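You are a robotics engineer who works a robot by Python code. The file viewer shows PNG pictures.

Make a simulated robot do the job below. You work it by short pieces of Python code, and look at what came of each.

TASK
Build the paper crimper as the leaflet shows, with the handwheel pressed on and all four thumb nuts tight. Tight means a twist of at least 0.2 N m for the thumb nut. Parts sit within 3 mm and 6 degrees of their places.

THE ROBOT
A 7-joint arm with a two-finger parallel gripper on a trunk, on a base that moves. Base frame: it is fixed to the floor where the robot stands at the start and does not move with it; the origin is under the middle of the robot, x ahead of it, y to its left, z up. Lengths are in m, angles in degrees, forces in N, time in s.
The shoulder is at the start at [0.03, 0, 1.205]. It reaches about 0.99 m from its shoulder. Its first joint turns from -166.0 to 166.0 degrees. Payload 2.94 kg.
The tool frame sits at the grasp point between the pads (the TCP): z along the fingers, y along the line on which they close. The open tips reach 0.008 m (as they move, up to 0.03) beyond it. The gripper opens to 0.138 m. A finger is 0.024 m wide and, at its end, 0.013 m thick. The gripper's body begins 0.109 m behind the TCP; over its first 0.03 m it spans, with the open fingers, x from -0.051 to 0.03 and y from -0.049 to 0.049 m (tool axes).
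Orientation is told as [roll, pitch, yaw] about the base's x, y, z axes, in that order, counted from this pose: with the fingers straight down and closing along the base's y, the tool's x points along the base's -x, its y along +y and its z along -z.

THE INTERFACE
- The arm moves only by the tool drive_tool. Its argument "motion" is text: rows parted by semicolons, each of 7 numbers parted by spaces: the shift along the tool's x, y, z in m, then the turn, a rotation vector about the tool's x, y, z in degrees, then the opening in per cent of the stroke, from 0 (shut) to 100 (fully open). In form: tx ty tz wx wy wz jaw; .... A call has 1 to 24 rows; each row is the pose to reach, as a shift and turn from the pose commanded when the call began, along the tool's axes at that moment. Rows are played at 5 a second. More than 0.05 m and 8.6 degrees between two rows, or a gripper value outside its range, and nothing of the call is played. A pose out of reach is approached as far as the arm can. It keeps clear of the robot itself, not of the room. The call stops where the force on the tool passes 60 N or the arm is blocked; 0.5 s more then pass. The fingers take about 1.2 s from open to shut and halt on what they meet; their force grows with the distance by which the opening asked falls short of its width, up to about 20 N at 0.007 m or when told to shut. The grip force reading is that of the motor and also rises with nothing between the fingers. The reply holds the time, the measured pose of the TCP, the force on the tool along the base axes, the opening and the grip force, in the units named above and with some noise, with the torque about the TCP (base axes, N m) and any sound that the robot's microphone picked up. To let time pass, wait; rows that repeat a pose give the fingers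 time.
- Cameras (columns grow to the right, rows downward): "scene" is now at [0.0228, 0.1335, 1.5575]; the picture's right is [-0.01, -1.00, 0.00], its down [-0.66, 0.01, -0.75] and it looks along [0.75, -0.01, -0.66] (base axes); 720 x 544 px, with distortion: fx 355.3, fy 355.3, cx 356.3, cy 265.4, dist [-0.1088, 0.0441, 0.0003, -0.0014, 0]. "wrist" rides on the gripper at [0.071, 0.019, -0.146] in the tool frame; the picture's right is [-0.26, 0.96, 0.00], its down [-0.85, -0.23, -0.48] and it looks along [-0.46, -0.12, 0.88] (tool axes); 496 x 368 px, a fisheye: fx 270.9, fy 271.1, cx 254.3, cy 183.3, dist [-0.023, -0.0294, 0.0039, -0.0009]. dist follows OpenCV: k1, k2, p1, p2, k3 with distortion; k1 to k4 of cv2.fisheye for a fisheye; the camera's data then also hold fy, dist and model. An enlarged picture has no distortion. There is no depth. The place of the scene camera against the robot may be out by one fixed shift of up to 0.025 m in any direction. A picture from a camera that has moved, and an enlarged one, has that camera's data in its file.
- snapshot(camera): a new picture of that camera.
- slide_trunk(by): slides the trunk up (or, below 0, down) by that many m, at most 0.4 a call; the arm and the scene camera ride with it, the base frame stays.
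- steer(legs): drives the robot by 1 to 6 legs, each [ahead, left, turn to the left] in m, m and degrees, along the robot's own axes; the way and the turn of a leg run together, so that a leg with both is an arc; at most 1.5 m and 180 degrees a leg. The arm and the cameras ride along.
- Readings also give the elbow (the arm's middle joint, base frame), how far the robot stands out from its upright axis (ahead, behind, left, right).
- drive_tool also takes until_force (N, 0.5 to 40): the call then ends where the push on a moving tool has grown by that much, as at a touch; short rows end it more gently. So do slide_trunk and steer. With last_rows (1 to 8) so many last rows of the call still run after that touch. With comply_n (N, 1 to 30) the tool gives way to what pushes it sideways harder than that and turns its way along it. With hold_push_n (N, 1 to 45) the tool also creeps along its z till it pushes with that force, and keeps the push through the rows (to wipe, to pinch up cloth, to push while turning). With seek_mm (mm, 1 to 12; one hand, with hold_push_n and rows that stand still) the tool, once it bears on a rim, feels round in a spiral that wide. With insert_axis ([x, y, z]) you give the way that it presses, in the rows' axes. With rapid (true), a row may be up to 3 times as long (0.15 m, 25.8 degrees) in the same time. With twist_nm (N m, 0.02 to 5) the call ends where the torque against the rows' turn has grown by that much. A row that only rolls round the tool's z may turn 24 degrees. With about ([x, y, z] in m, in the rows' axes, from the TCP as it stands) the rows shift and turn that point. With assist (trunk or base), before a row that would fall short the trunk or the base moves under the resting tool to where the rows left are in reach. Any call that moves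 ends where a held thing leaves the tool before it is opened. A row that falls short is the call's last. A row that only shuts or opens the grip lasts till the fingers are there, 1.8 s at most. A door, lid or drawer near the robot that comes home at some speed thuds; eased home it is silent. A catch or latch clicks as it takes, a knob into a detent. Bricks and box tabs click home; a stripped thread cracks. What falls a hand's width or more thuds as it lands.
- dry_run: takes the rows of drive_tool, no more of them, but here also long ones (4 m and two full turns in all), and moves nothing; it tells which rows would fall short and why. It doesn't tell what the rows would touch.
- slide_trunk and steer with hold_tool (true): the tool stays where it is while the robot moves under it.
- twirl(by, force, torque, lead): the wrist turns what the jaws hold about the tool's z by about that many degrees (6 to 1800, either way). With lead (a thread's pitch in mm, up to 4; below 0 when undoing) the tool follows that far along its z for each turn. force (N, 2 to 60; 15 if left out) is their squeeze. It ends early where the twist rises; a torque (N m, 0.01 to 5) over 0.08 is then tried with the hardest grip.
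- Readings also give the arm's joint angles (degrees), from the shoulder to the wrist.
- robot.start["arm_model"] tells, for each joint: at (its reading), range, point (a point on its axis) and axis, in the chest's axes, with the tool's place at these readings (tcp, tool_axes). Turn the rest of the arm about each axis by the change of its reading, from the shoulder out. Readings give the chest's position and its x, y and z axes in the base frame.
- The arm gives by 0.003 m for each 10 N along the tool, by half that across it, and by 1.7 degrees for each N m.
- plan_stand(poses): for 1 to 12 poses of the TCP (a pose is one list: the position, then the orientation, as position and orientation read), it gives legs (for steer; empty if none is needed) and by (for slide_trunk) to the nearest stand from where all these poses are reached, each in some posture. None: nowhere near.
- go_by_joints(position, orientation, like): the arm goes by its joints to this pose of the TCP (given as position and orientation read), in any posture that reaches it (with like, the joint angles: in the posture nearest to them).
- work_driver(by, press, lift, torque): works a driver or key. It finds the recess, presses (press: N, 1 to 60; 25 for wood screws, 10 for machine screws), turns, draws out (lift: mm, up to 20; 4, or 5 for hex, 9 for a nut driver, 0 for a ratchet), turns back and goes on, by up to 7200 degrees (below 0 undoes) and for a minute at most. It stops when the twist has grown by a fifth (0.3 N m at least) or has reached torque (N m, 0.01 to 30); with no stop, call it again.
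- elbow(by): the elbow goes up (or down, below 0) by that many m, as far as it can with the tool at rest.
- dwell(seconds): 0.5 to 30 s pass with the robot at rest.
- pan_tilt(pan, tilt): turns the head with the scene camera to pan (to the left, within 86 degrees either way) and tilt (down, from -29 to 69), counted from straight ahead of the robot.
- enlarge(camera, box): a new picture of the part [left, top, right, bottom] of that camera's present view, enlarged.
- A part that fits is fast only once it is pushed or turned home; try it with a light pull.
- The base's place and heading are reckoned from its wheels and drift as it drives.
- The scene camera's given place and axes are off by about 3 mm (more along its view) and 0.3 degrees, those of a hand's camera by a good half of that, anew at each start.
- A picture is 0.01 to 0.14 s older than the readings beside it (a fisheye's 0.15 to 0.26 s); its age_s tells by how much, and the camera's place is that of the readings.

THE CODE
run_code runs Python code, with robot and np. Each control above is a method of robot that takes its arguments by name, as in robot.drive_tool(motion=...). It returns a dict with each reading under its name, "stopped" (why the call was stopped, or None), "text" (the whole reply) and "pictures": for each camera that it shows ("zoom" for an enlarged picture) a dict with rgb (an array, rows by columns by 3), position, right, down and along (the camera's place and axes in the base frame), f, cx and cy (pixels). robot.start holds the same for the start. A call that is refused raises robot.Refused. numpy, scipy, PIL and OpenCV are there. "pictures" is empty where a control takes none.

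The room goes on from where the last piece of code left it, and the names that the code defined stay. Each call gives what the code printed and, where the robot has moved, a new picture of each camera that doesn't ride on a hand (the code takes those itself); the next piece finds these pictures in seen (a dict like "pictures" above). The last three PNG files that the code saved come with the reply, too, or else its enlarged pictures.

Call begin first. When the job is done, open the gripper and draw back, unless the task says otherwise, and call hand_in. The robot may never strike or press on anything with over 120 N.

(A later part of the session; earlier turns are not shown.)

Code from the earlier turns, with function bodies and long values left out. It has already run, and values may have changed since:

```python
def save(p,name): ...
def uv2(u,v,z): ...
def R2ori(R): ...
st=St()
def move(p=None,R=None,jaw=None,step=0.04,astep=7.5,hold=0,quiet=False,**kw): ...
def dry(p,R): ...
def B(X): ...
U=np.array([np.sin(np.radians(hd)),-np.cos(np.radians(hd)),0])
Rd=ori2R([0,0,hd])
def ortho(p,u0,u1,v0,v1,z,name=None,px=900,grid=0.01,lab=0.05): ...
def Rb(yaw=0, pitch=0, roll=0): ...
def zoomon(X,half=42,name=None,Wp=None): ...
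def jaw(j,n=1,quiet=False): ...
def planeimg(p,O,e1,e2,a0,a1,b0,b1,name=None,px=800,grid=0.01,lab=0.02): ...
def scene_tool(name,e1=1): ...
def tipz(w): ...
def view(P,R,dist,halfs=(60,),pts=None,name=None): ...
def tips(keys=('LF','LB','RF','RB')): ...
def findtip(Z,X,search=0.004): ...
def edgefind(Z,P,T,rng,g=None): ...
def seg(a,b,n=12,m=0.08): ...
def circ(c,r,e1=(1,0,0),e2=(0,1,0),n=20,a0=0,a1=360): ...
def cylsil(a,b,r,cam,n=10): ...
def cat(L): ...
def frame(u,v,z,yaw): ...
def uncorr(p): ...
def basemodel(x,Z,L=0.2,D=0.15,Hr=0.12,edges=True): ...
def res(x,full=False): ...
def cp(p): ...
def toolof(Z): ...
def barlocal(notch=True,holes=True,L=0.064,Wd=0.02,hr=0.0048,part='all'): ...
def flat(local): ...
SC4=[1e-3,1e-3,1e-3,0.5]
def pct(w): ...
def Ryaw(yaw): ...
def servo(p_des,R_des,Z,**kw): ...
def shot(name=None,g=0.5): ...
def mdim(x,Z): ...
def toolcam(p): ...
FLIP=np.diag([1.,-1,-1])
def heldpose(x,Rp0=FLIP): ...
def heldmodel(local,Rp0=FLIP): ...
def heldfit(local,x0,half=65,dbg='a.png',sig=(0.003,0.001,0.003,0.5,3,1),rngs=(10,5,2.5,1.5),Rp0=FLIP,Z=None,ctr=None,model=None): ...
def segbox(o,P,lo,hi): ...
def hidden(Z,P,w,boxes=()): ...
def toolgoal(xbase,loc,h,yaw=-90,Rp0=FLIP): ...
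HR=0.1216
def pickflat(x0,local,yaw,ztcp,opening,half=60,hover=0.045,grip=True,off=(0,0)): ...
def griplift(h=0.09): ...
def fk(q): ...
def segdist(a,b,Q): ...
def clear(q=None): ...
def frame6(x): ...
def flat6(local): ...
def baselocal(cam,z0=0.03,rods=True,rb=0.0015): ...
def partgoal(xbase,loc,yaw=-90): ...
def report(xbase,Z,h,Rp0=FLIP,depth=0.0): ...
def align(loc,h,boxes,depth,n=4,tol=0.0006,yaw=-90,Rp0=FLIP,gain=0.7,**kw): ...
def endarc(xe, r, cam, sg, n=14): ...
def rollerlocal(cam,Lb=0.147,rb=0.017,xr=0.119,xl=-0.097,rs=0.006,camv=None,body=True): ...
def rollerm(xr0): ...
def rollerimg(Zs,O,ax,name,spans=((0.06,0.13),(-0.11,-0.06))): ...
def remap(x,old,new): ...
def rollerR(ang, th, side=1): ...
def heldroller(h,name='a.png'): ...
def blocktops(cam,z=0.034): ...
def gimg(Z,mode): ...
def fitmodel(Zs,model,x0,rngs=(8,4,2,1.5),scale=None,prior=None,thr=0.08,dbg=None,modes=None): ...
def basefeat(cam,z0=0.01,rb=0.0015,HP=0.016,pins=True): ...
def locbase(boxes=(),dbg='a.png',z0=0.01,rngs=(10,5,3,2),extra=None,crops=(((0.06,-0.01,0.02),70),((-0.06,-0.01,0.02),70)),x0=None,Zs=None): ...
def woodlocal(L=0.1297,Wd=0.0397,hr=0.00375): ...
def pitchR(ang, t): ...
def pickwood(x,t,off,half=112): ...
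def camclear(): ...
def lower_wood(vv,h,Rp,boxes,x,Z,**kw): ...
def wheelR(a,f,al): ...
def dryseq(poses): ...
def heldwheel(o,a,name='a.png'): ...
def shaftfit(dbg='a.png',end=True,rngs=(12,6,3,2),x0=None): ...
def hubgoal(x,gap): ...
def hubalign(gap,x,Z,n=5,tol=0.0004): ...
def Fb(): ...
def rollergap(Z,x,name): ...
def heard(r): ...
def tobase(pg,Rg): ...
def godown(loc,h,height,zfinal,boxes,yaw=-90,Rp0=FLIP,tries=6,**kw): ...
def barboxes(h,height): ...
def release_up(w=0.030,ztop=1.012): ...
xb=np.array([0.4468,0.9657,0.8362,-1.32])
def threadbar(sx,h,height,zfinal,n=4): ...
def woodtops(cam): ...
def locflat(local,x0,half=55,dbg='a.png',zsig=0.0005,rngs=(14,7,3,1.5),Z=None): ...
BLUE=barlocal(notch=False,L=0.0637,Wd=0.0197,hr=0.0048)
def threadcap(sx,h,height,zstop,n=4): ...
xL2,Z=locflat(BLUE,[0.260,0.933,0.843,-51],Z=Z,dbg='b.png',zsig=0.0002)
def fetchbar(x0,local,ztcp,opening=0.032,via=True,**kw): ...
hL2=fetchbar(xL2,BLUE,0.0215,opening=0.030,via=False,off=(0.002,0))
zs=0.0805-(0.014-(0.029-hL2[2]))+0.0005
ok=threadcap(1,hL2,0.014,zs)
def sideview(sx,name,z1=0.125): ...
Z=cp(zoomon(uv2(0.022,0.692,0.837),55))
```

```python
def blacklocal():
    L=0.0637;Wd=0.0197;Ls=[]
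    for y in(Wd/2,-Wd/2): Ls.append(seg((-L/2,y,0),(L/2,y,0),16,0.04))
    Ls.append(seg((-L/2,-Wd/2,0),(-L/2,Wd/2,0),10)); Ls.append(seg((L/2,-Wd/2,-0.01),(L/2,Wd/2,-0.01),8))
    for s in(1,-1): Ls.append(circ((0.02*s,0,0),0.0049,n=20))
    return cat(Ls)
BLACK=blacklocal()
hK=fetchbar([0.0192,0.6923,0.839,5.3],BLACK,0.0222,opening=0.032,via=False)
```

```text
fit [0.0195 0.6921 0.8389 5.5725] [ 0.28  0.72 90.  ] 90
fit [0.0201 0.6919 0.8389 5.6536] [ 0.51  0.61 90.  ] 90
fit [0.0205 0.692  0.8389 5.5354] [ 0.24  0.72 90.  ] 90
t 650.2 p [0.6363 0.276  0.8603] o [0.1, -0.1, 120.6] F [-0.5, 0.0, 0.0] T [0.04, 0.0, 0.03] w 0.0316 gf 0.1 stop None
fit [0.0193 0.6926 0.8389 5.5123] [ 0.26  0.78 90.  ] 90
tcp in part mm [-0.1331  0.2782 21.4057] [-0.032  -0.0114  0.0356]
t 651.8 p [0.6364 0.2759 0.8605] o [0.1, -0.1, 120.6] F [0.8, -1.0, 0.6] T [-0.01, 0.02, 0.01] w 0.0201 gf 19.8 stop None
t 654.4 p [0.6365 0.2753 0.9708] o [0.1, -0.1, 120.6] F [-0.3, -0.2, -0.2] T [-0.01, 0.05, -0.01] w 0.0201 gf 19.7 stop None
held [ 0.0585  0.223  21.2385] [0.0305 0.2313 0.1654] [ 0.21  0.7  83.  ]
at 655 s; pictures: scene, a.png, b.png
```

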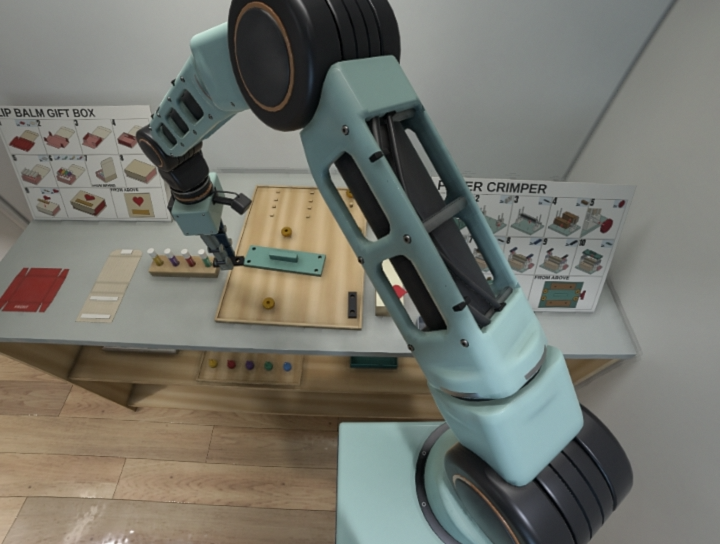

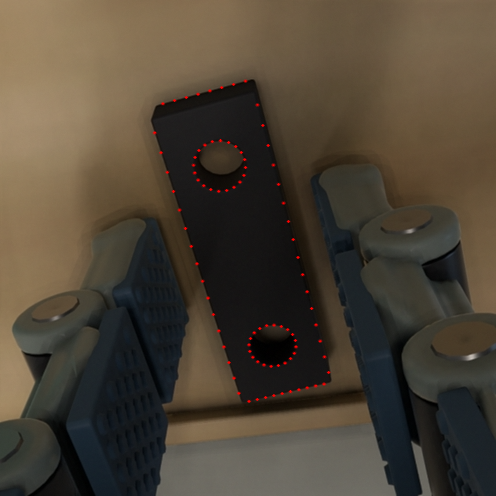

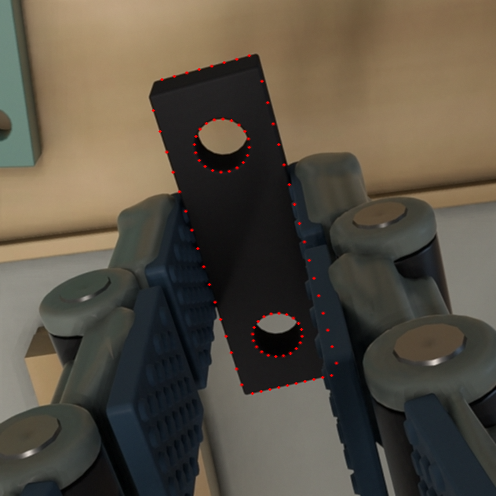

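```python
def threadbar(sx,h,height,zfinal,n=4,yaw=-90,Rp0=FLIP,boxes=None,z0=0.085):
    boxes=boxes or barboxes(h,height)
    pg,Rg=toolgoal(xb,(sx*0.085,0,HR+height+0.012),h,yaw,Rp0); tobase(pg,Rg)
    x,Z,pos=align((sx*0.085,0,HR+height+0.004),h,boxes,height,n=n,yaw=yaw,Rp0=Rp0,z0=z0)
    r=move(st.cp+[0,0,-(pos[2]-HR+0.006)],step=0.0015,until_force=3)
    if r['stopped']:
        x,Z=locbase(boxes,z0=z0); pos,Rw=report(x,Z,h,Rp0,depth=height); print(Fb()); return False
    return godown((sx*0.085,0),h,height,zfinal,boxes,yaw,Rp0,z0=z0)
ok=threadbar(-1,hK,0.010,0.083); print(ok)
if ok:
    release_up(0.030,1.005); st.obst.append(((-0.097,-0.034,0),(-0.073,0.034,0.094)))
    sideview(1,'b.png')
```

```text
base [ 0.4468  0.9654  0.8356 -1.2956 -0.009  -0.0687] d [ 0.0064 -0.3041 -0.6497] [  0.14   0.94 160.  ]
part in base mm [-85.4228  -0.1131 134.9878] rpy [  0.0342   0.1917 -90.0182]
base [ 0.4473  0.9669  0.8359 -1.3073 -0.0472 -0.1058] d [ 0.4607  1.1565 -0.3404] [  0.16   0.92 158.  ]
part in base mm [-84.2235   0.266  124.8787] rpy [  0.0775   0.1654 -90.0467]
base [ 0.4477  0.9651  0.8359 -1.3207 -0.0559 -0.091 ] d [ 0.8762 -0.6241 -0.339 ] [  0.18   0.94 159.  ]
part in base mm [-85.0884   0.3164 125.8453] rpy [  0.0366   0.1938 -90.0215]
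t 666.2 p [1.0307 0.0817 0.9827] o [0.1, -0.4, 23.7] F [-0.4, 0.0, -0.5] T [-0.01, -0.01, -0.01] w 0.0201 gf 19.9 stop None
base [ 0.4467  0.9664  0.8356 -1.2926 -0.0327 -0.0949] d [-0.1277  0.7375 -0.6332] [  0.17   0.92 155.  ]
part in base mm [-85.0132   0.1099 115.5426] rpy [  0.0548   0.1435 -90.0208]
[-0.06 -0.33 -0.38]
t 669.2 p [1.0308 0.0821 0.9552] o [0.1, -0.4, 23.7] F [0.6, -0.5, 0.2] T [0.0, -0.01, -0.04] w 0.0201 gf 19.9 stop None
base [ 0.4466  0.9656  0.8364 -1.3657  0.0022 -0.0046] d [-0.2352 -0.0837  0.2242] [  0.16   0.92 159.  ]
part in base mm [-85.4104   0.7105  87.7157] rpy [  0.0237   0.0459 -89.987 ]
[ 0.19  0.13 -0.32]
!! stopped in row 8: the force on the tool changed by as much as was asked; the commanded pose now lies on the row's line, as far along as the tool got []
t 672.4 p [1.0298 0.0801 0.9502] o [0.1, -0.4, 23.7] F [-0.6, 0.4, 0.2] T [-0.02, 0.03, 0.0] w 0.0201 gf 19.7 stop stopped in row 8: the force on the tool changed by as much as was asked; the commanded pose now lies on the row's line, as far along as the tool got
base [ 0.4467  0.9655  0.8359 -1.4142  0.0223  0.0222] d [-0.1181 -0.2499 -0.3428] [  0.16   0.91 164.  ]
part in base mm [-84.3746  -0.6359  83.1409] rpy [  0.0208   0.0721 -89.9848]
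[-0.17 -0.11  0.31]
True
t 673.4 p [1.0298 0.0799 0.9501] o [-0.3, -0.4, 23.9] F [-0.3, 0.4, 0.2] T [0.03, 0.03, 0.01] w 0.0305 gf 0.1 stop None
t 676.1 p [1.0296 0.0811 1.0027] o [-0.3, -0.4, 23.9] F [0.4, 0.6, -0.4] T [0.03, 0.04, 0.01] w 0.0301 gf 0.0 stop None
base [ 0.446   0.9662  0.8352 -1.3397  0.0856 -0.0523] d [-0.7585  0.5175 -0.9737] [  0.12   0.9  242.  ]
at 677 s; pictures: scene, a.png, b.png
```

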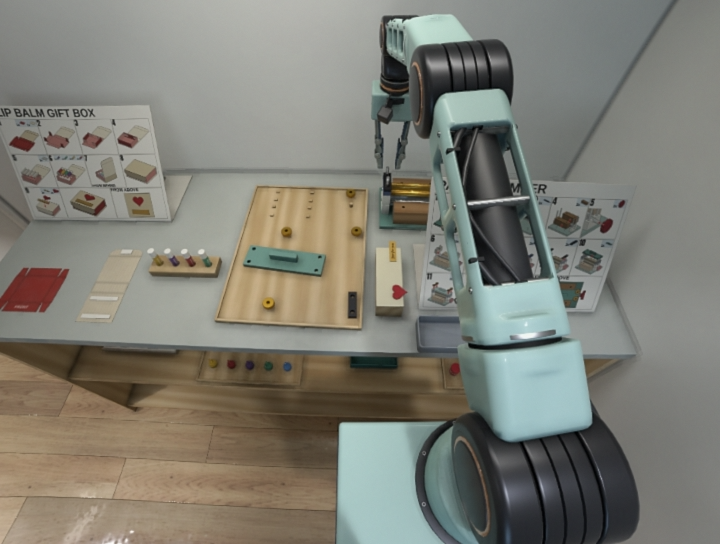

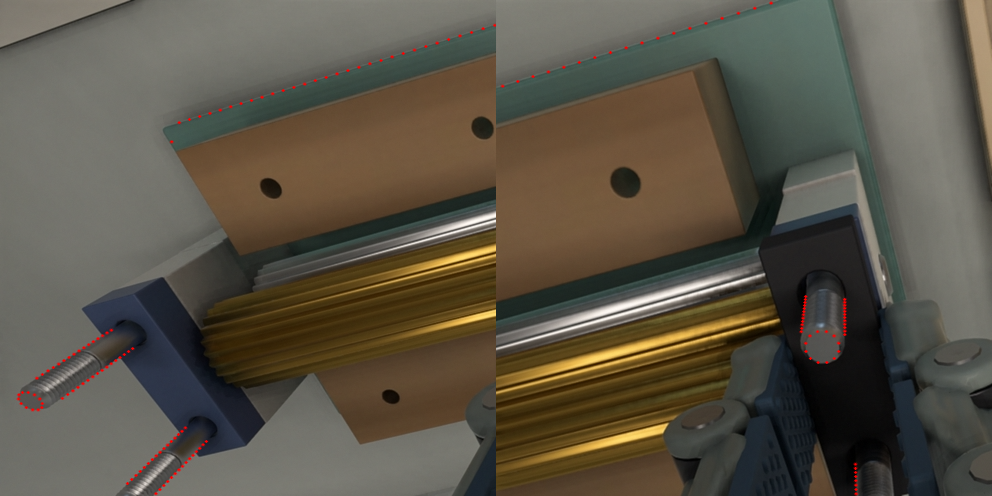

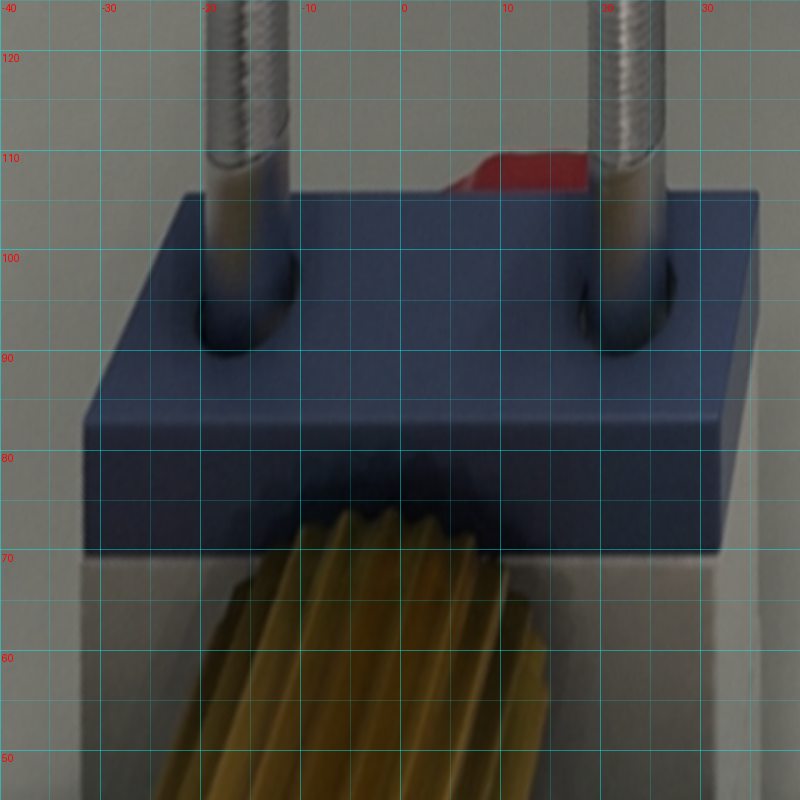

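```python
move(st.cp+[0,0,0.03],quiet=True); move(uv2(0.28,0.85,1.03),Rd,jaw=pct(0.075),quiet=True)
move(uv2(0.275,0.68,0.99),Rb(-88),quiet=True); move(uv2(0.275,0.664,0.915),step=0.02); shot(); print(st.r['joint angles'],clear())
Z=cp(zoomon(uv2(0.28,0.655,0.837),70)); save(Z,'b.png')
ortho(Z,0.24,0.33,0.59,0.715,0.838,'a.png',px=1000,grid=0.005,lab=0.01);
```

```text
t 682.7 p [0.718  0.0298 0.9142] o [0.0, -0.1, -62.9] F [0.1, 0.2, 0.4] T [0.0, 0.01, 0.0] w 0.0745 gf 0.0 stop None
[-38.0, 36.6, -18.0, 121.2, 24.9, 25.8, 89.7] {'upper': np.float64(0.5), 'fore': np.float64(0.235), 'hand': np.float64(0.166), 'cam': np.float64(0.261), 'wrist': array([0.276, 0.665, 1.189]), 'elbow': array([0.296, 0.485, 1.491])}
at 683 s; pictures: scene, b.png, a.png
```

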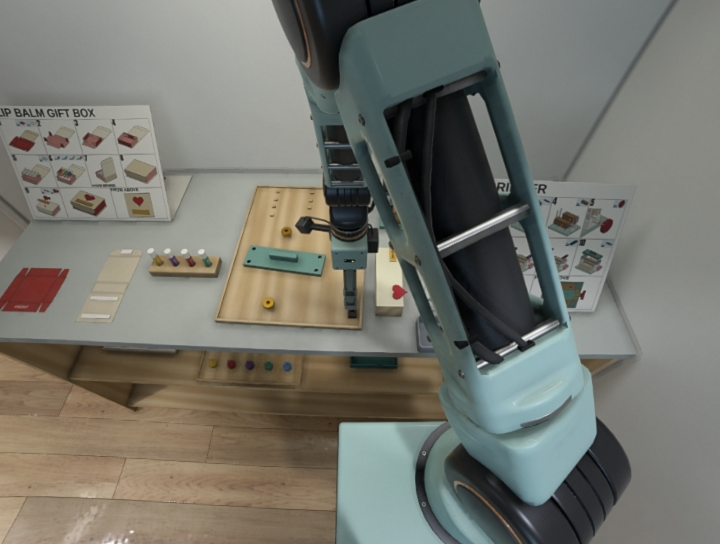

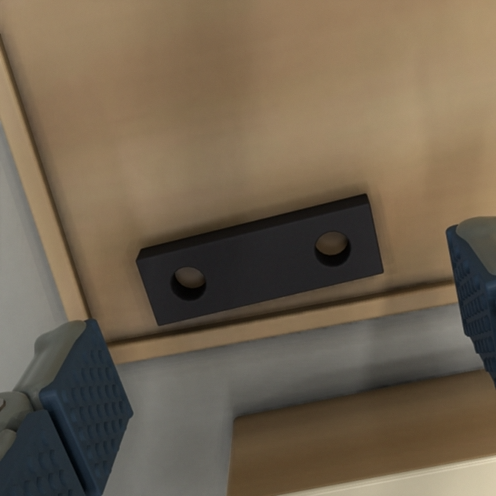

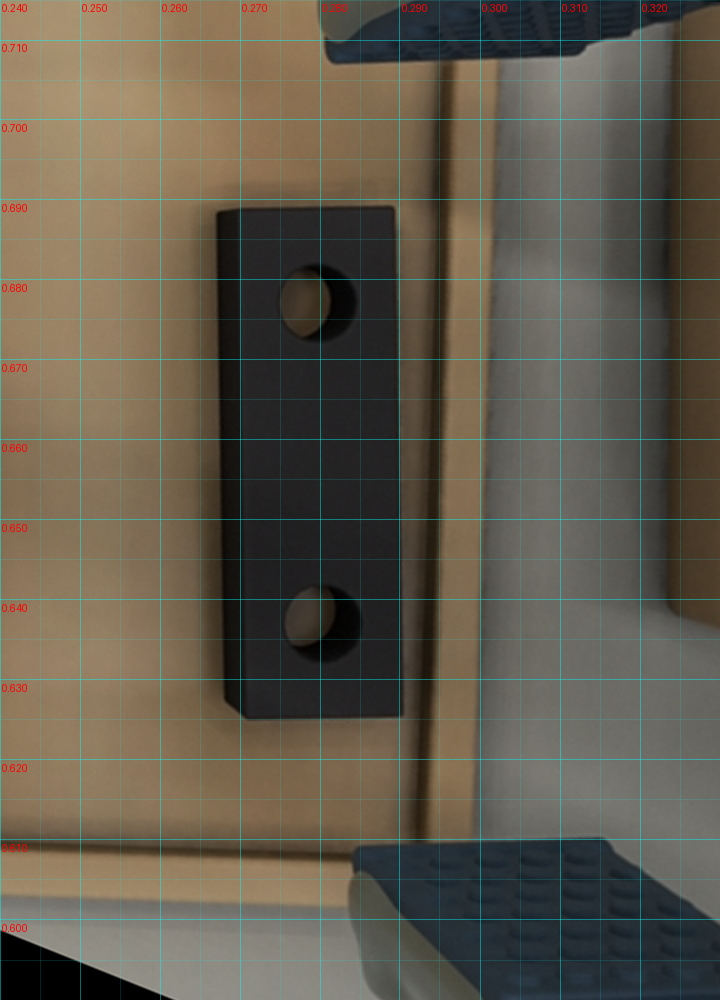

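```python
def blacklocal2(side):
    # side: sign of the part's y that faces the camera
    L=0.0637;Wd=0.0197;Ls=[seg((-L/2,-side*Wd/2,0),(L/2,-side*Wd/2,0),24,0.04),seg((-L/2,side*Wd/2,-0.01),(L/2,side*Wd/2,-0.01),24,0.06)]
    for s in(1,-1): Ls.append(circ((0.02*s,0,0),0.0049,n=24)); Ls.append(seg((s*L/2,-Wd/2,0),(s*L/2,Wd/2,0),6))
    return cat(Ls)
# part x toward the robot (angle -89): its +y points to the right; the camera is on the left
BLK2=blacklocal2(-1)
xK,Z,r=pickflat([0.280,0.657,0.839,-89.1],BLK2,0,0.0218,0.072,half=62,off=(-0.0015,-0.003))
print(Fb())
```

```text
fit [  0.2798   0.6573   0.8389 -89.0909] [  0.33   0.79 108.  ] 108
fit [  0.2808   0.6575   0.8389 -89.1558] [  0.22   0.81 108.  ] 108
t 687.7 p [0.7153 0.0259 0.8597] o [-0.1, -0.1, -64.3] F [0.2, 0.5, -0.3] T [0.02, 0.01, 0.0] w 0.0718 gf 0.0 stop None
fit [  0.2805   0.658    0.8388 -89.1269] [  0.51   0.56 108.  ] 108
tcp in part mm [-1.0709 -2.4225 21.3521] [-0.0409 -0.0634 -0.1517]
[ 0.14 -0.08 -0.02]
at 688 s; pictures: scene, a.png
```

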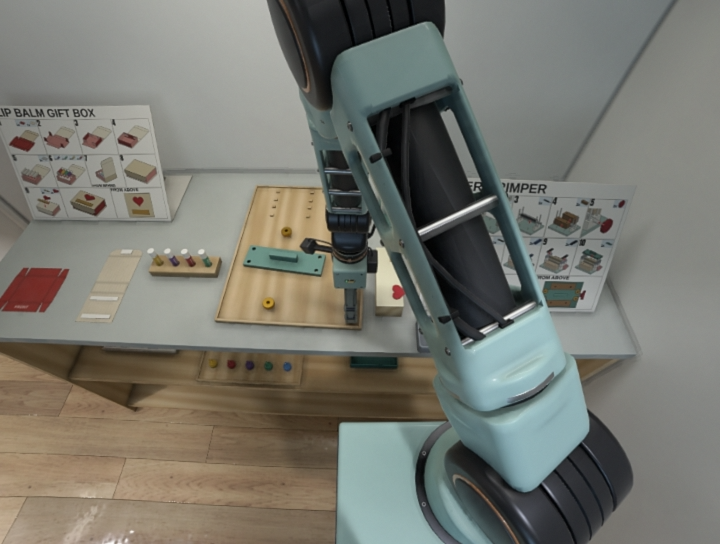

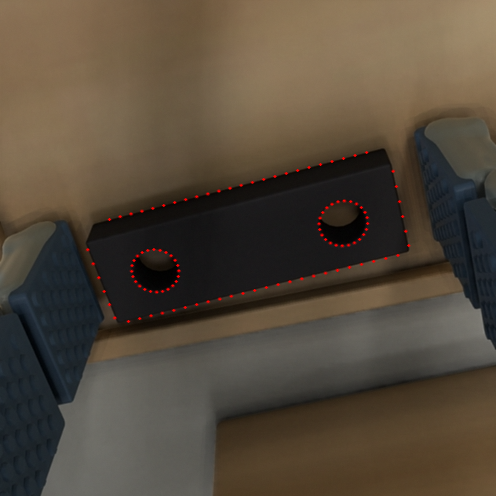

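```python
pt,Rt=toolof(Z); RpK=Rb(-89.1).T@frame(0,0,0,-89.1)[1]; print(RpK)
hK2=np.r_[Rt.T@(frame(*xK)[0]-pt),0,0,0]; hK2[1]=0.0003
griplift(0.11)
hK2,Z=heldfit(BLK2,hK2,half=70,dbg='b.png',sig=(0.002,0.001,0.002,0.5,1.0,1),rngs=(8,4,2,1.5),Rp0=RpK)
```

```text
[[-0. -1.  0.]
 [-1.  0.  0.]
 [ 0.  0. -1.]]
t 689.5 p [0.715  0.026  0.8601] o [-0.1, -0.1, -64.3] F [-0.6, -0.1, 1.0] T [-0.01, 0.0, 0.05] w 0.0639 gf 20.1 stop None
t 692.1 p [0.7154 0.0278 0.9717] o [-0.2, -0.1, -64.3] F [-1.1, -0.2, -0.3] T [-0.02, -0.03, 0.01] w 0.0639 gf 20.6 stop None
held [-3.3069  0.1224 23.1291] [-0.0265 -0.453   0.2982] [  0.17   0.86 108.  ]
at 693 s; pictures: scene, b.png
```

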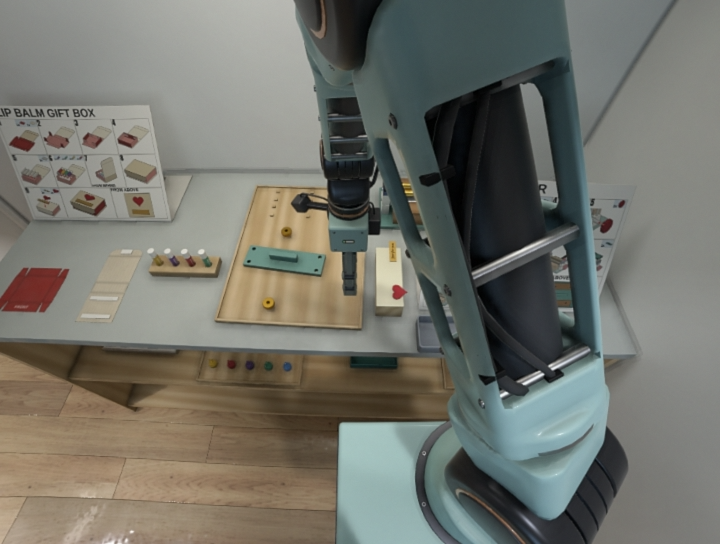

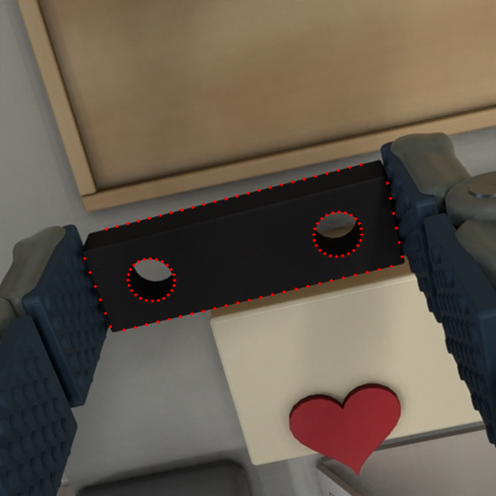

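```python
boxK=[((-0.0135,-0.033,0.022),(0.007,0.033,0.034))]
CR=(((0.07,-0.04,0.05),75),((0.07,0.04,0.05),75))
pg,Rg=toolgoal(xb,(0.085,0,HR+0.010+0.014),hK2,-90,RpK); print(B(pg),R2ori(Rg),dry(pg,Rg)); tobase(pg,Rg)
x,Z=locbase(boxK,crops=CR,z0=0.085); report(x,Z,hK2,RpK,0.010); print(clear(),st.r['joint angles'])
```

```text
[0.5287 0.9637 1.005 ] [ -0.0254   0.453  -66.0219] every row is in reach
base [ 0.4467  0.966   0.836  -1.2793 -0.0622  0.0506] d [-0.1462  0.2779 -0.1931] [ 0.13  0.96 95.  ]
part in base mm [ 85.7641  -1.7114 136.7455] rpy [  0.173   -0.0743 -90.2401]
{'upper': np.float64(0.319), 'fore': np.float64(0.223), 'hand': np.float64(0.161), 'cam': np.float64(0.198), 'wrist': array([0.53 , 0.962, 1.279]), 'elbow': array([0.446, 0.628, 1.353])} [0.0, 63.6, -22.9, 46.9, 21.8, 72.6, 74.9]
at 699 s; pictures: scene, a.png
```

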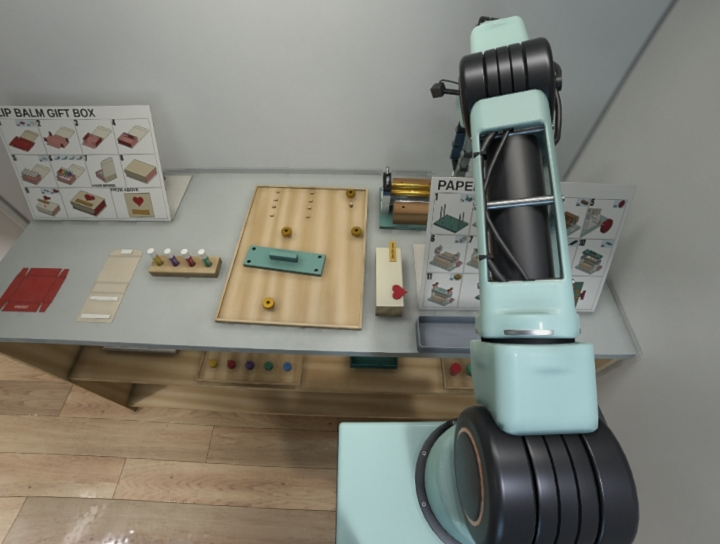

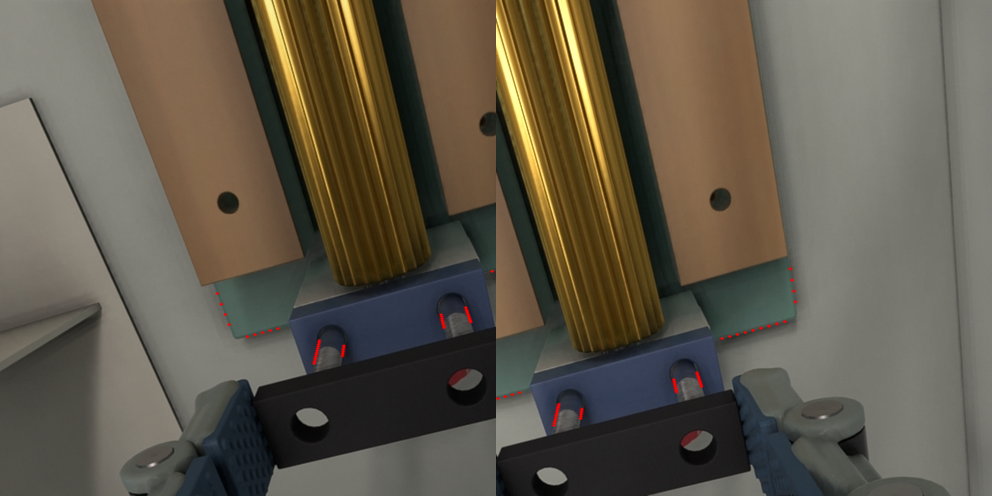

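```python
kw=dict(crops=CR,z0=0.085)
x,Z,pos=align((0.085,0,HR+0.010+0.004),hK2,boxK,0.010,yaw=-90,Rp0=RpK,**kw)
r=move(st.cp+[0,0,-(pos[2]-HR+0.006)],step=0.0015,until_force=3)
ok=False
if not r['stopped']: ok=godown((0.085,0),hK2,0.010,0.083,boxK,-90,RpK,**kw)
print(ok)
```

```text
base [ 0.4466  0.966   0.836  -1.2962 -0.06    0.0579] d [-0.1992  0.2843 -0.2183] [ 0.13  0.97 95.  ]
part in base mm [ 85.7792  -1.6758 136.7817] rpy [  0.1717  -0.0839 -90.223 ]
base [ 0.446   0.9658  0.8361 -1.3292 -0.046   0.0258] d [-0.8459  0.0925 -0.0781] [ 0.1  1.  39. ]
part in base mm [ 86.0535  -0.8548 125.3107] rpy [  0.0912  -0.113  -89.794 ]
base [ 0.4459  0.966   0.8361 -1.3632 -0.0471  0.0295] d [-0.9463  0.2535 -0.0911] [ 0.19  1.   29.  ]
part in base mm [ 84.6992   0.5382 125.1035] rpy [  0.09    -0.0397 -89.7172]
base [ 0.4471  0.9659  0.8363 -1.2871 -0.0416  0.0134] d [0.2585 0.2297 0.0935] [ 0.11  1.   36.  ]
part in base mm [ 84.09     0.6316 126.4509] rpy [  0.0646   0.3678 -90.2916]
t 704.8 p [ 1.0981 -0.071   0.9849] o [0.0, 0.8, -66.2] F [0.6, -0.6, -0.3] T [0.01, -0.03, -0.03] w 0.0639 gf 20.0 stop None
base [ 0.4457  0.966   0.8364 -1.2858 -0.0034 -0.005 ] d [-1.1424  0.2854  0.1701] [ 0.09  1.   21.  ]
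part in base mm [ 85.503    0.7493 115.0349] rpy [  0.0367   0.3722 -90.2087]
[ 0.2   0.08 -0.03]
!! stopped in row 8: the force on the tool changed by as much as was asked; the commanded pose now lies on the row's line, as far along as the tool got []
t 707.9 p [ 1.096  -0.0712  0.9687] o [0.0, 0.8, -66.2] F [0.1, -1.1, 0.6] T [-0.06, 0.01, 0.02] w 0.0639 gf 19.7 stop stopped in row 8: the force on the tool changed by as much as was asked; the commanded pose now lies on the row's line, as far along as the tool got
base [ 0.446   0.9663  0.8355 -1.3091 -0.0062  0.0122] d [-0.8115  0.5995 -0.6929] [ 0.25  0.83 69.  ]
part in base mm [84.7641 -0.9146 99.9711] rpy [  0.1406   0.2853 -90.2551]
[1.77 0.59 0.45]
!! stopped in row 3: the force on the tool changed by as much as was asked; the commanded pose now lies on the row's line, as far along as the tool got []
t 710.0 p [ 1.0977 -0.0717  0.9692] o [0.0, 0.5, -66.3] F [1.5, -1.5, 0.7] T [-0.02, -0.01, -0.02] w 0.0639 gf 19.5 stop stopped in row 3: the force on the tool changed by as much as was asked; the commanded pose now lies on the row's line, as far along as the tool got
base [ 0.4469  0.9665  0.8358 -1.3534 -0.0097  0.0052] d [ 0.1269  0.8132 -0.4156] [ 0.23  0.8  71.  ]
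part in base mm [84.7685 -0.2894 99.9735] rpy [  0.0719   0.1955 -90.2528]
[0.63 0.29 0.49]
!! stopped in row 2: the force on the tool changed by as much as was asked; the commanded pose now lies on the row's line, as far along as the tool got []
t 711.4 p [ 1.0977 -0.0717  0.9692] o [0.0, 0.5, -66.3] F [-0.2, -1.5, 0.7] T [-0.03, -0.01, 0.0] w 0.0639 gf 20.0 stop stopped in row 2: the force on the tool changed by as much as was asked; the commanded pose now lies on the row's line, as far along as the tool got
base [ 0.4474  0.9669  0.8359 -1.3705 -0.0134 -0.0133] d [ 0.643   1.2343 -0.2602] [ 0.24  0.84 80.  ]
part in base mm [ 84.6886  -0.1539 100.0642] rpy [ -0.0836   0.0663 -90.249 ]
[ 0.94 -0.72  0.83]
!! stopped in row 3: the force on the tool changed by as much as was asked; the commanded pose now lies on the row's line, as far along as the tool got []
t 712.9 p [ 1.0978 -0.0715  0.9692] o [0.0, 0.4, -66.3] F [1.7, -2.8, 0.4] T [-0.07, 0.0, -0.01] w 0.0639 gf 19.8 stop stopped in row 3: the force on the tool changed by as much as was asked; the commanded pose now lies on the row's line, as far along as the tool got
base [ 0.4473  0.9664  0.836  -1.3553 -0.016  -0.0337] d [ 0.5079  0.6547 -0.2424] [ 0.24  0.84 83.  ]
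part in base mm [ 84.6546  -0.0898 100.0403] rpy [  0.0217   0.0348 -90.2433]
[ 2.89 -0.06  0.65]
!! stopped in row 3: the force on the tool changed by as much as was asked; the commanded pose now lies on the row's line, as far along as the tool got []
t 714.5 p [ 1.0979 -0.0715  0.9692] o [0.0, 0.4, -66.3] F [1.0, -2.7, 0.3] T [-0.1, -0.02, 0.02] w 0.0639 gf 19.3 stop stopped in row 3: the force on the tool changed by as much as was asked; the commanded pose now lies on the row's line, as far along as the tool got
base [ 0.4473  0.9664  0.836  -1.3334 -0.0222 -0.0196] d [ 0.4773  0.7023 -0.2435] [ 0.22  0.85 82.  ]
part in base mm [ 84.6471  -0.0651 100.0621] rpy [  0.0272   0.0236 -90.2651]
[ 2.62 -0.06  1.03]
!! stopped in row 2: the force on the tool changed by as much as was asked; the commanded pose now lies on the row's line, as far along as the tool got []
t 716.0 p [ 1.0979 -0.0716  0.9692] o [0.0, 0.5, -66.3] F [0.9, -2.2, 1.1] T [-0.08, 0.01, 0.0] w 0.0639 gf 19.6 stop stopped in row 2: the force on the tool changed by as much as was asked; the commanded pose now lies on the row's line, as far along as the tool got
False
at 716 s; pictures: scene, a.png
```

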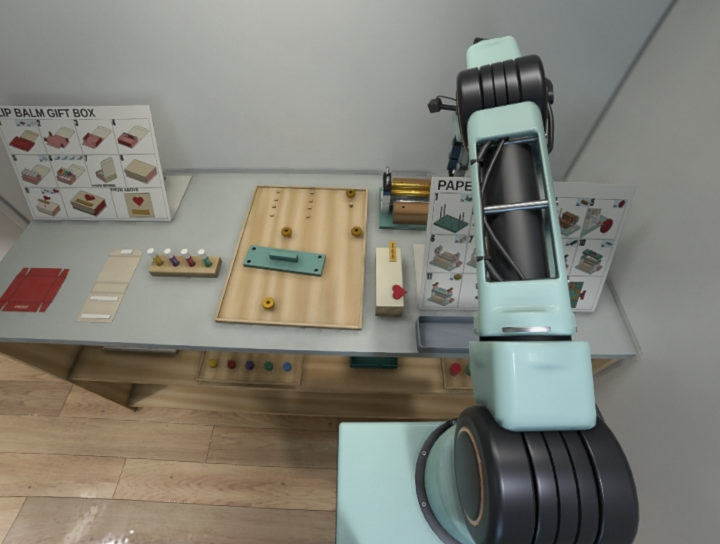

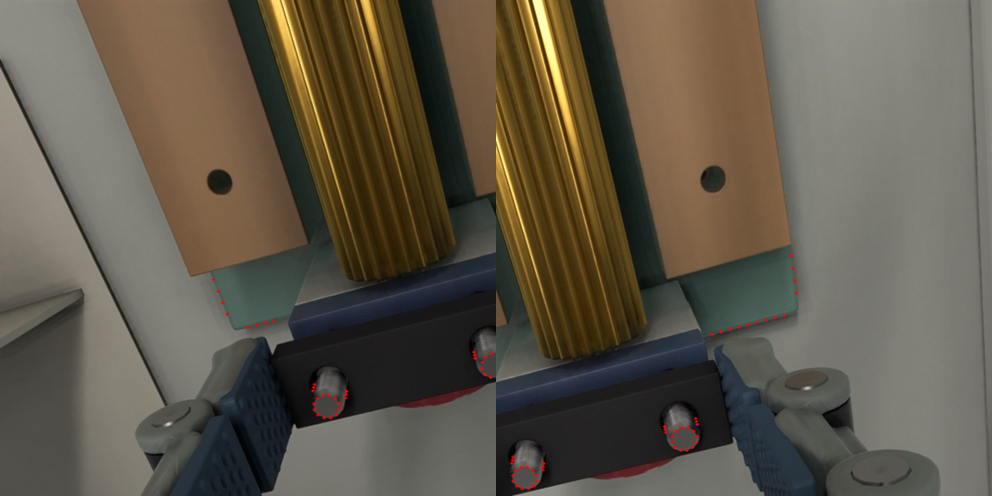

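```python
EX=frame(*xb)[1][:,0]; EY=frame(*xb)[1][:,1]
r=move(st.cp+EX*0.0018+[0,0,0.0015],step=0.001,hold=3); print(Fb())
x,Z=locbase(boxK,**kw); pos,Rw=report(x,Z,hK2,RpK,0.010); print(Fb())
r=move(st.cp+[0,0,-0.024],step=0.0012,until_force=3)
x,Z=locbase(boxK,**kw); pos,Rw=report(x,Z,hK2,RpK,0.010); print(Fb())
```

```text
t 717.3 p [ 1.0981 -0.0718  0.9703] o [0.0, 0.6, -66.3] F [-1.4, -0.1, 0.7] T [0.01, -0.01, -0.01] w 0.0639 gf 19.9 stop None
[-0.03 -0.54 -0.18]
base [ 0.4467  0.9659  0.8359 -1.3495 -0.0574 -0.0227] d [-0.1307  0.1815 -0.336 ] [ 0.22  0.82 77.  ]
part in base mm [ 85.8069   0.6612 101.3598] rpy [  0.0333   0.2083 -90.2692]
[-0.14 -0.14  0.05]
!! stopped in row 5: the force on the tool changed by as much as was asked; the commanded pose now lies on the row's line, as far along as the tool got []
t 719.3 p [ 1.0977 -0.0722  0.9704] o [0.0, 0.5, -66.3] F [0.2, 0.0, 0.1] T [-0.02, 0.01, 0.02] w 0.0639 gf 19.5 stop stopped in row 5: the force on the tool changed by as much as was asked; the commanded pose now lies on the row's line, as far along as the tool got
base [ 0.4476  0.966   0.8365 -1.3743  0.0047 -0.0297] d [0.7644 0.3278 0.3077] [ 0.23  0.8  74.  ]
part in base mm [ 85.1313   0.5822 100.2111] rpy [  0.0363   0.167  -90.2085]
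[0.18 0.51 0.27]
at 720 s; pictures: scene, a.png
```

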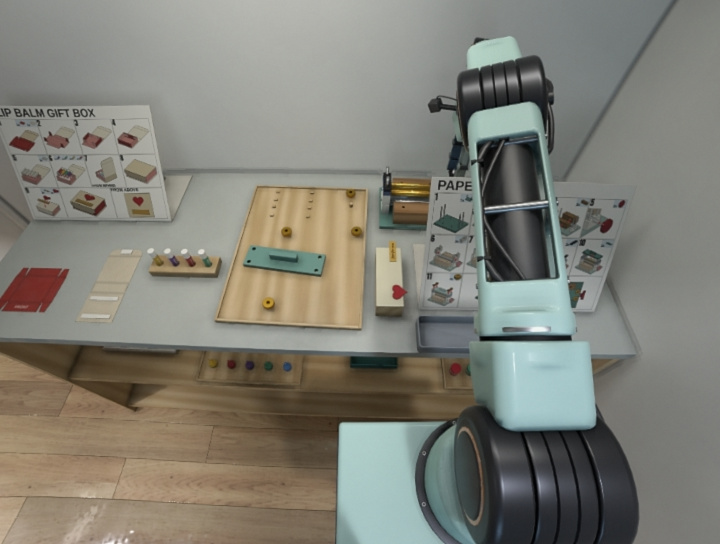

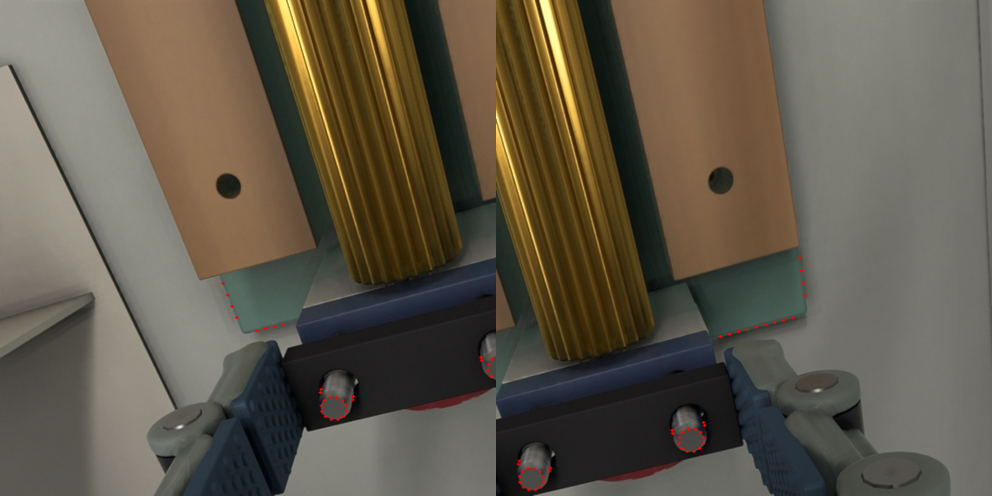

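```python
O,Rm=frame6(x)
Za=cp(zoomon(O+Rm@[0.085,-0.02,0.11],41)); Zb=cp(zoomon(O+Rm@[0.085,0.02,0.11],41))
ims=[planeimg(Zq,O+Rm@[0.085,s*0.02,0.1115],Rm[:,0],Rm[:,1],-0.014,0.014,-0.014,0.014,px=560,grid=0.002,lab=0.004) for Zq,s in((Za,-1),(Zb,1))]
save(np.hstack(ims),'a.png'); save(np.hstack([Za['rgb'],Zb['rgb']]),'c.png')
print(Rm.T@(Za['position']-O))
h2,Zh=heldfit(BLK2,hK2,half=70,dbg='b.png',sig=(0.002,0.001,0.002,0.5,3.0,1),rngs=(6,3,2,1.5),Rp0=RpK)
```

```text
[0.0129 0.0197 0.2812]
held [-3.216   0.1093 22.8258] [-0.039  -0.1128  0.2879] [  0.23   0.68 101.  ]
at 720 s; pictures: scene, a.png, c.png, b.png
```

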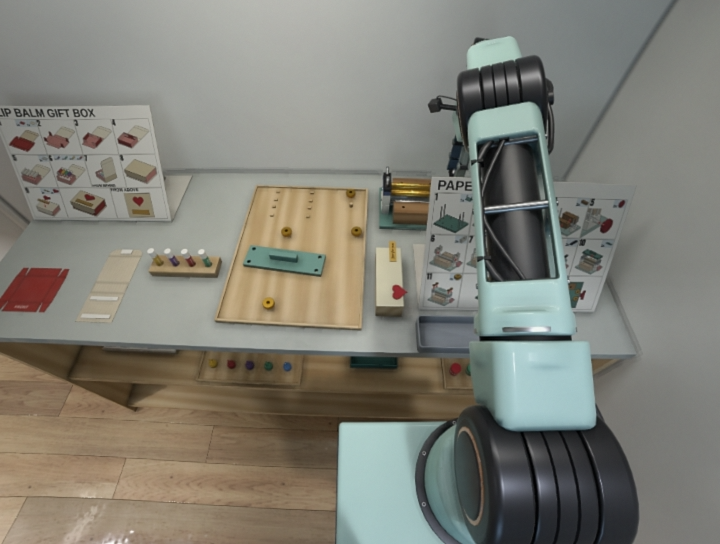

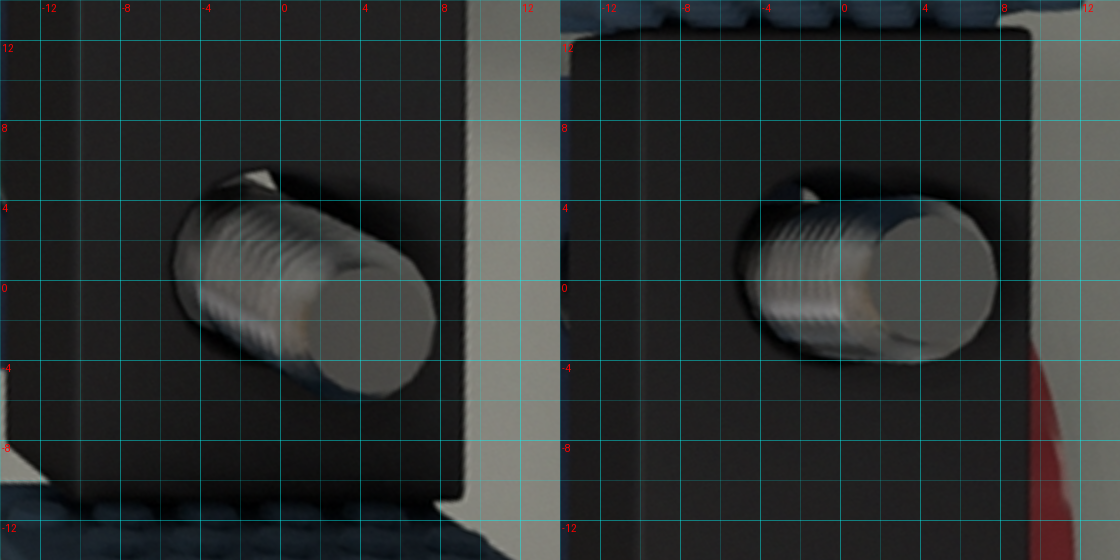

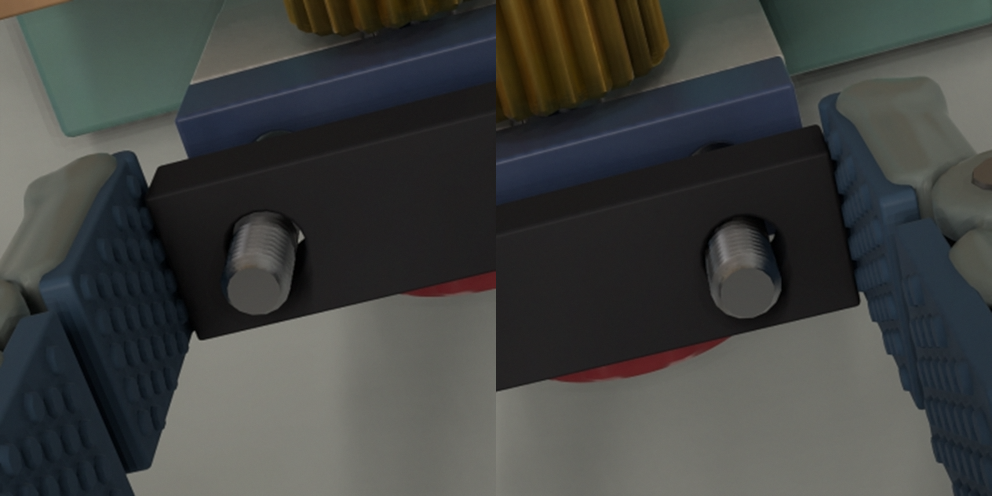

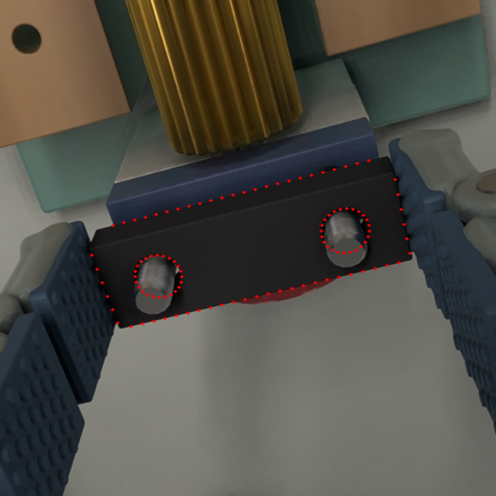

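```python
for k in range(3):
    x,Z=locbase(boxK,**kw); pos,Rw=report(x,Z,hK2,RpK,0.010); print(Fb())
    e=np.array([0.0853-pos[0],-0.0001-pos[1]])
    if k>0 and np.linalg.norm(e)<0.0004: break
    r=move(st.cp+EX*e[0]*0.8+EY*e[1]*0.9+([0,0,0.0015] if k==0 else 0),step=0.001,hold=2,quiet=True)
r=move(st.cp+[0,0,-0.024],step=0.0012,until_force=3)
x,Z=locbase(boxK,**kw); pos,Rw=report(x,Z,hK2,RpK,0.010); print(Fb())
```

```text
base [ 0.4476  0.966   0.8365 -1.3737  0.0053 -0.0309] d [0.7964 0.3251 0.2878] [ 0.26  0.82 74.  ]
part in base mm [ 85.0987   0.5799 100.2293] rpy [  0.0348   0.17   -90.2113]
[0.09 0.22 0.29]
base [ 0.4463  0.9667  0.8362 -1.3238 -0.0043  0.0023] d [-0.5041  0.9946 -0.0374] [ 0.21  0.85 75.  ]
part in base mm [ 86.1202  -0.2956 102.0102] rpy [  0.0555   0.2093 -90.243 ]
[-0.01  0.41 -0.14]
base [ 0.4465  0.9661  0.8363 -1.3552  0.0079 -0.0149] d [-0.2806  0.4019  0.1274] [ 0.27  0.88 75.  ]
part in base mm [ 85.0482  -0.2944 101.0546] rpy [  0.0539   0.1903 -90.228 ]
[-0.41  0.22  0.17]
!! stopped in row 19: the force on the tool changed by as much as was asked; the commanded pose now lies on the row's line, as far along as the tool got []
t 727.8 p [ 1.0974 -0.0721  0.9509] o [0.0, 0.5, -66.3] F [0.3, -0.5, -0.4] T [-0.02, 0.04, -0.02] w 0.0639 gf 20.1 stop stopped in row 19: the force on the tool changed by as much as was asked; the commanded pose now lies on the row's line, as far along as the tool got
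base [ 0.4466  0.9662  0.8358 -1.2971 -0.0193  0.0119] d [-0.2261  0.461  -0.3844] [  0.23   0.88 112.  ]
part in base mm [85.107  -0.1555 82.0489] rpy [  0.0256   0.2112 -90.2597]
[ 0.17 -0.25 -0.05]
at 728 s; pictures: scene, a.png
```

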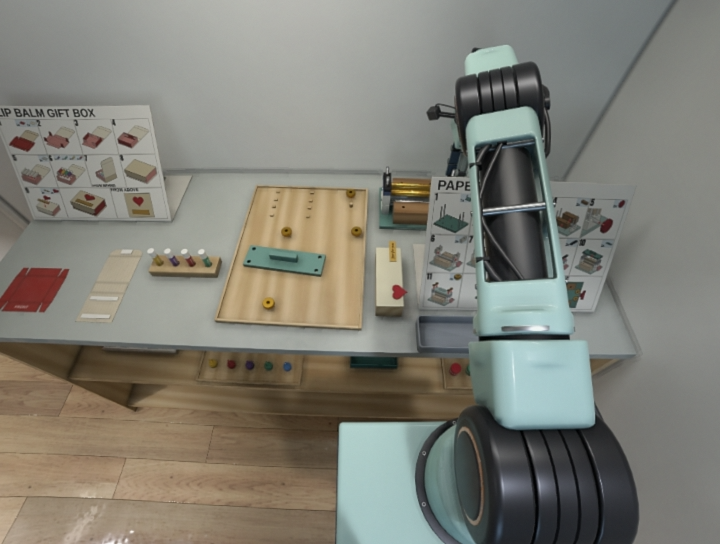

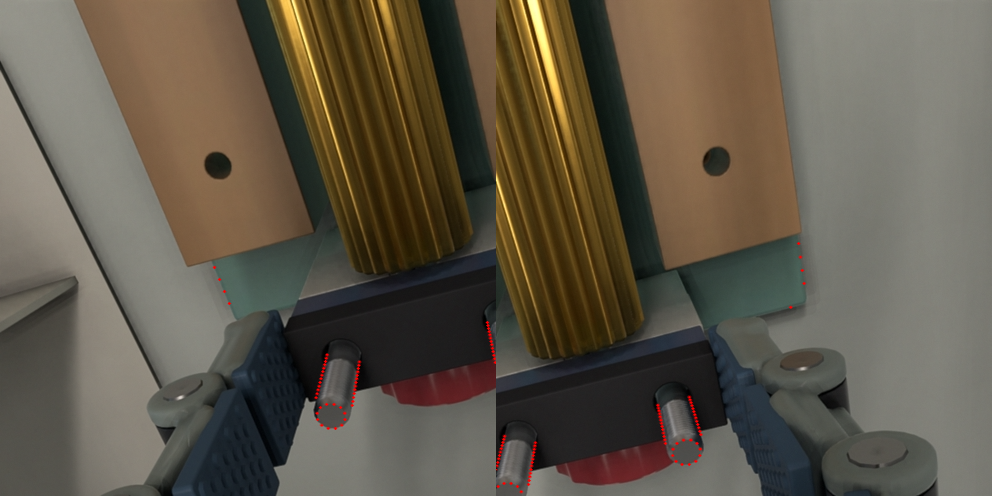

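```python
release_up(0.074,1.02); st.obst.append(((0.073,-0.034,0),(0.097,0.034,0.094)))
move(uv2(0.42,0.95,1.04),Rb(-30),quiet=True); move(uv2(0.25,0.85,1.03),Rb(20),quiet=True)
move(uv2(0.11,0.75,0.96),Rb(-7),jaw=100,quiet=True); shot()
Pt=uv2(0.11,0.775,0.841)
TP=[cp(zoomon(Pt+U*0.06,70)),cp(zoomon(Pt-U*0.06,70))]
move(uv2(0.125,0.775,0.96),Rb(83),quiet=True); shot(); TP+=[cp(zoomon(Pt+U*0.06,70)),cp(zoomon(Pt-U*0.06,60))]
save(np.hstack([z['rgb'] for z in TP[:2]]),'a.png'); save(np.hstack([z['rgb'] for z in TP[2:]]),'b.png')
def platelocal(L=0.196,Wd=0.06,hr=0.0048,hx=0.085,hy=0.02):
    return cat([seg((-L/2,Wd/2,0),(L/2,Wd/2,0),30,0.03),seg((-L/2,-Wd/2,0),(L/2,-Wd/2,0),30,0.03),seg((L/2,-Wd/2,0),(L/2,Wd/2,0),12),seg((-L/2,-Wd/2,0),(-L/2,Wd/2,0),12)]+[circ((sx*hx,sy*hy,0),hr,n=24) for sx in(1,-1) for sy in(1,-1)])
xT,*q=fitmodel(TP,lambda x,Z:flat(platelocal(*x[4:]))(x,Z),[0.110,0.776,0.841,-8.2,0.196,0.06,0.0048,0.085,0.02],rngs=(25,14,7,3,2),scale=SC4+[1e-3]*5,dbg='c.png'); print(xT,q)
```

```text
t 728.8 p [ 1.0973 -0.072   0.9509] o [0.0, 0.5, -66.3] F [0.4, -0.2, 0.3] T [0.03, 0.0, 0.0] w 0.0737 gf 0.1 stop None
t 732.0 p [ 1.0982 -0.0717  1.0215] o [0.0, 0.5, -66.3] F [-0.3, -0.1, -0.9] T [-0.02, 0.0, 0.03] w 0.0737 gf 0.0 stop None
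[ 0.1092  0.7765  0.8409 -7.861   0.1952  0.0597  0.0048  0.0848  0.02  ] [np.float64(0.30807830145743187), np.float64(0.7408376963350786), 382]
at 742 s; pictures: scene, a.png, b.png, c.png
```

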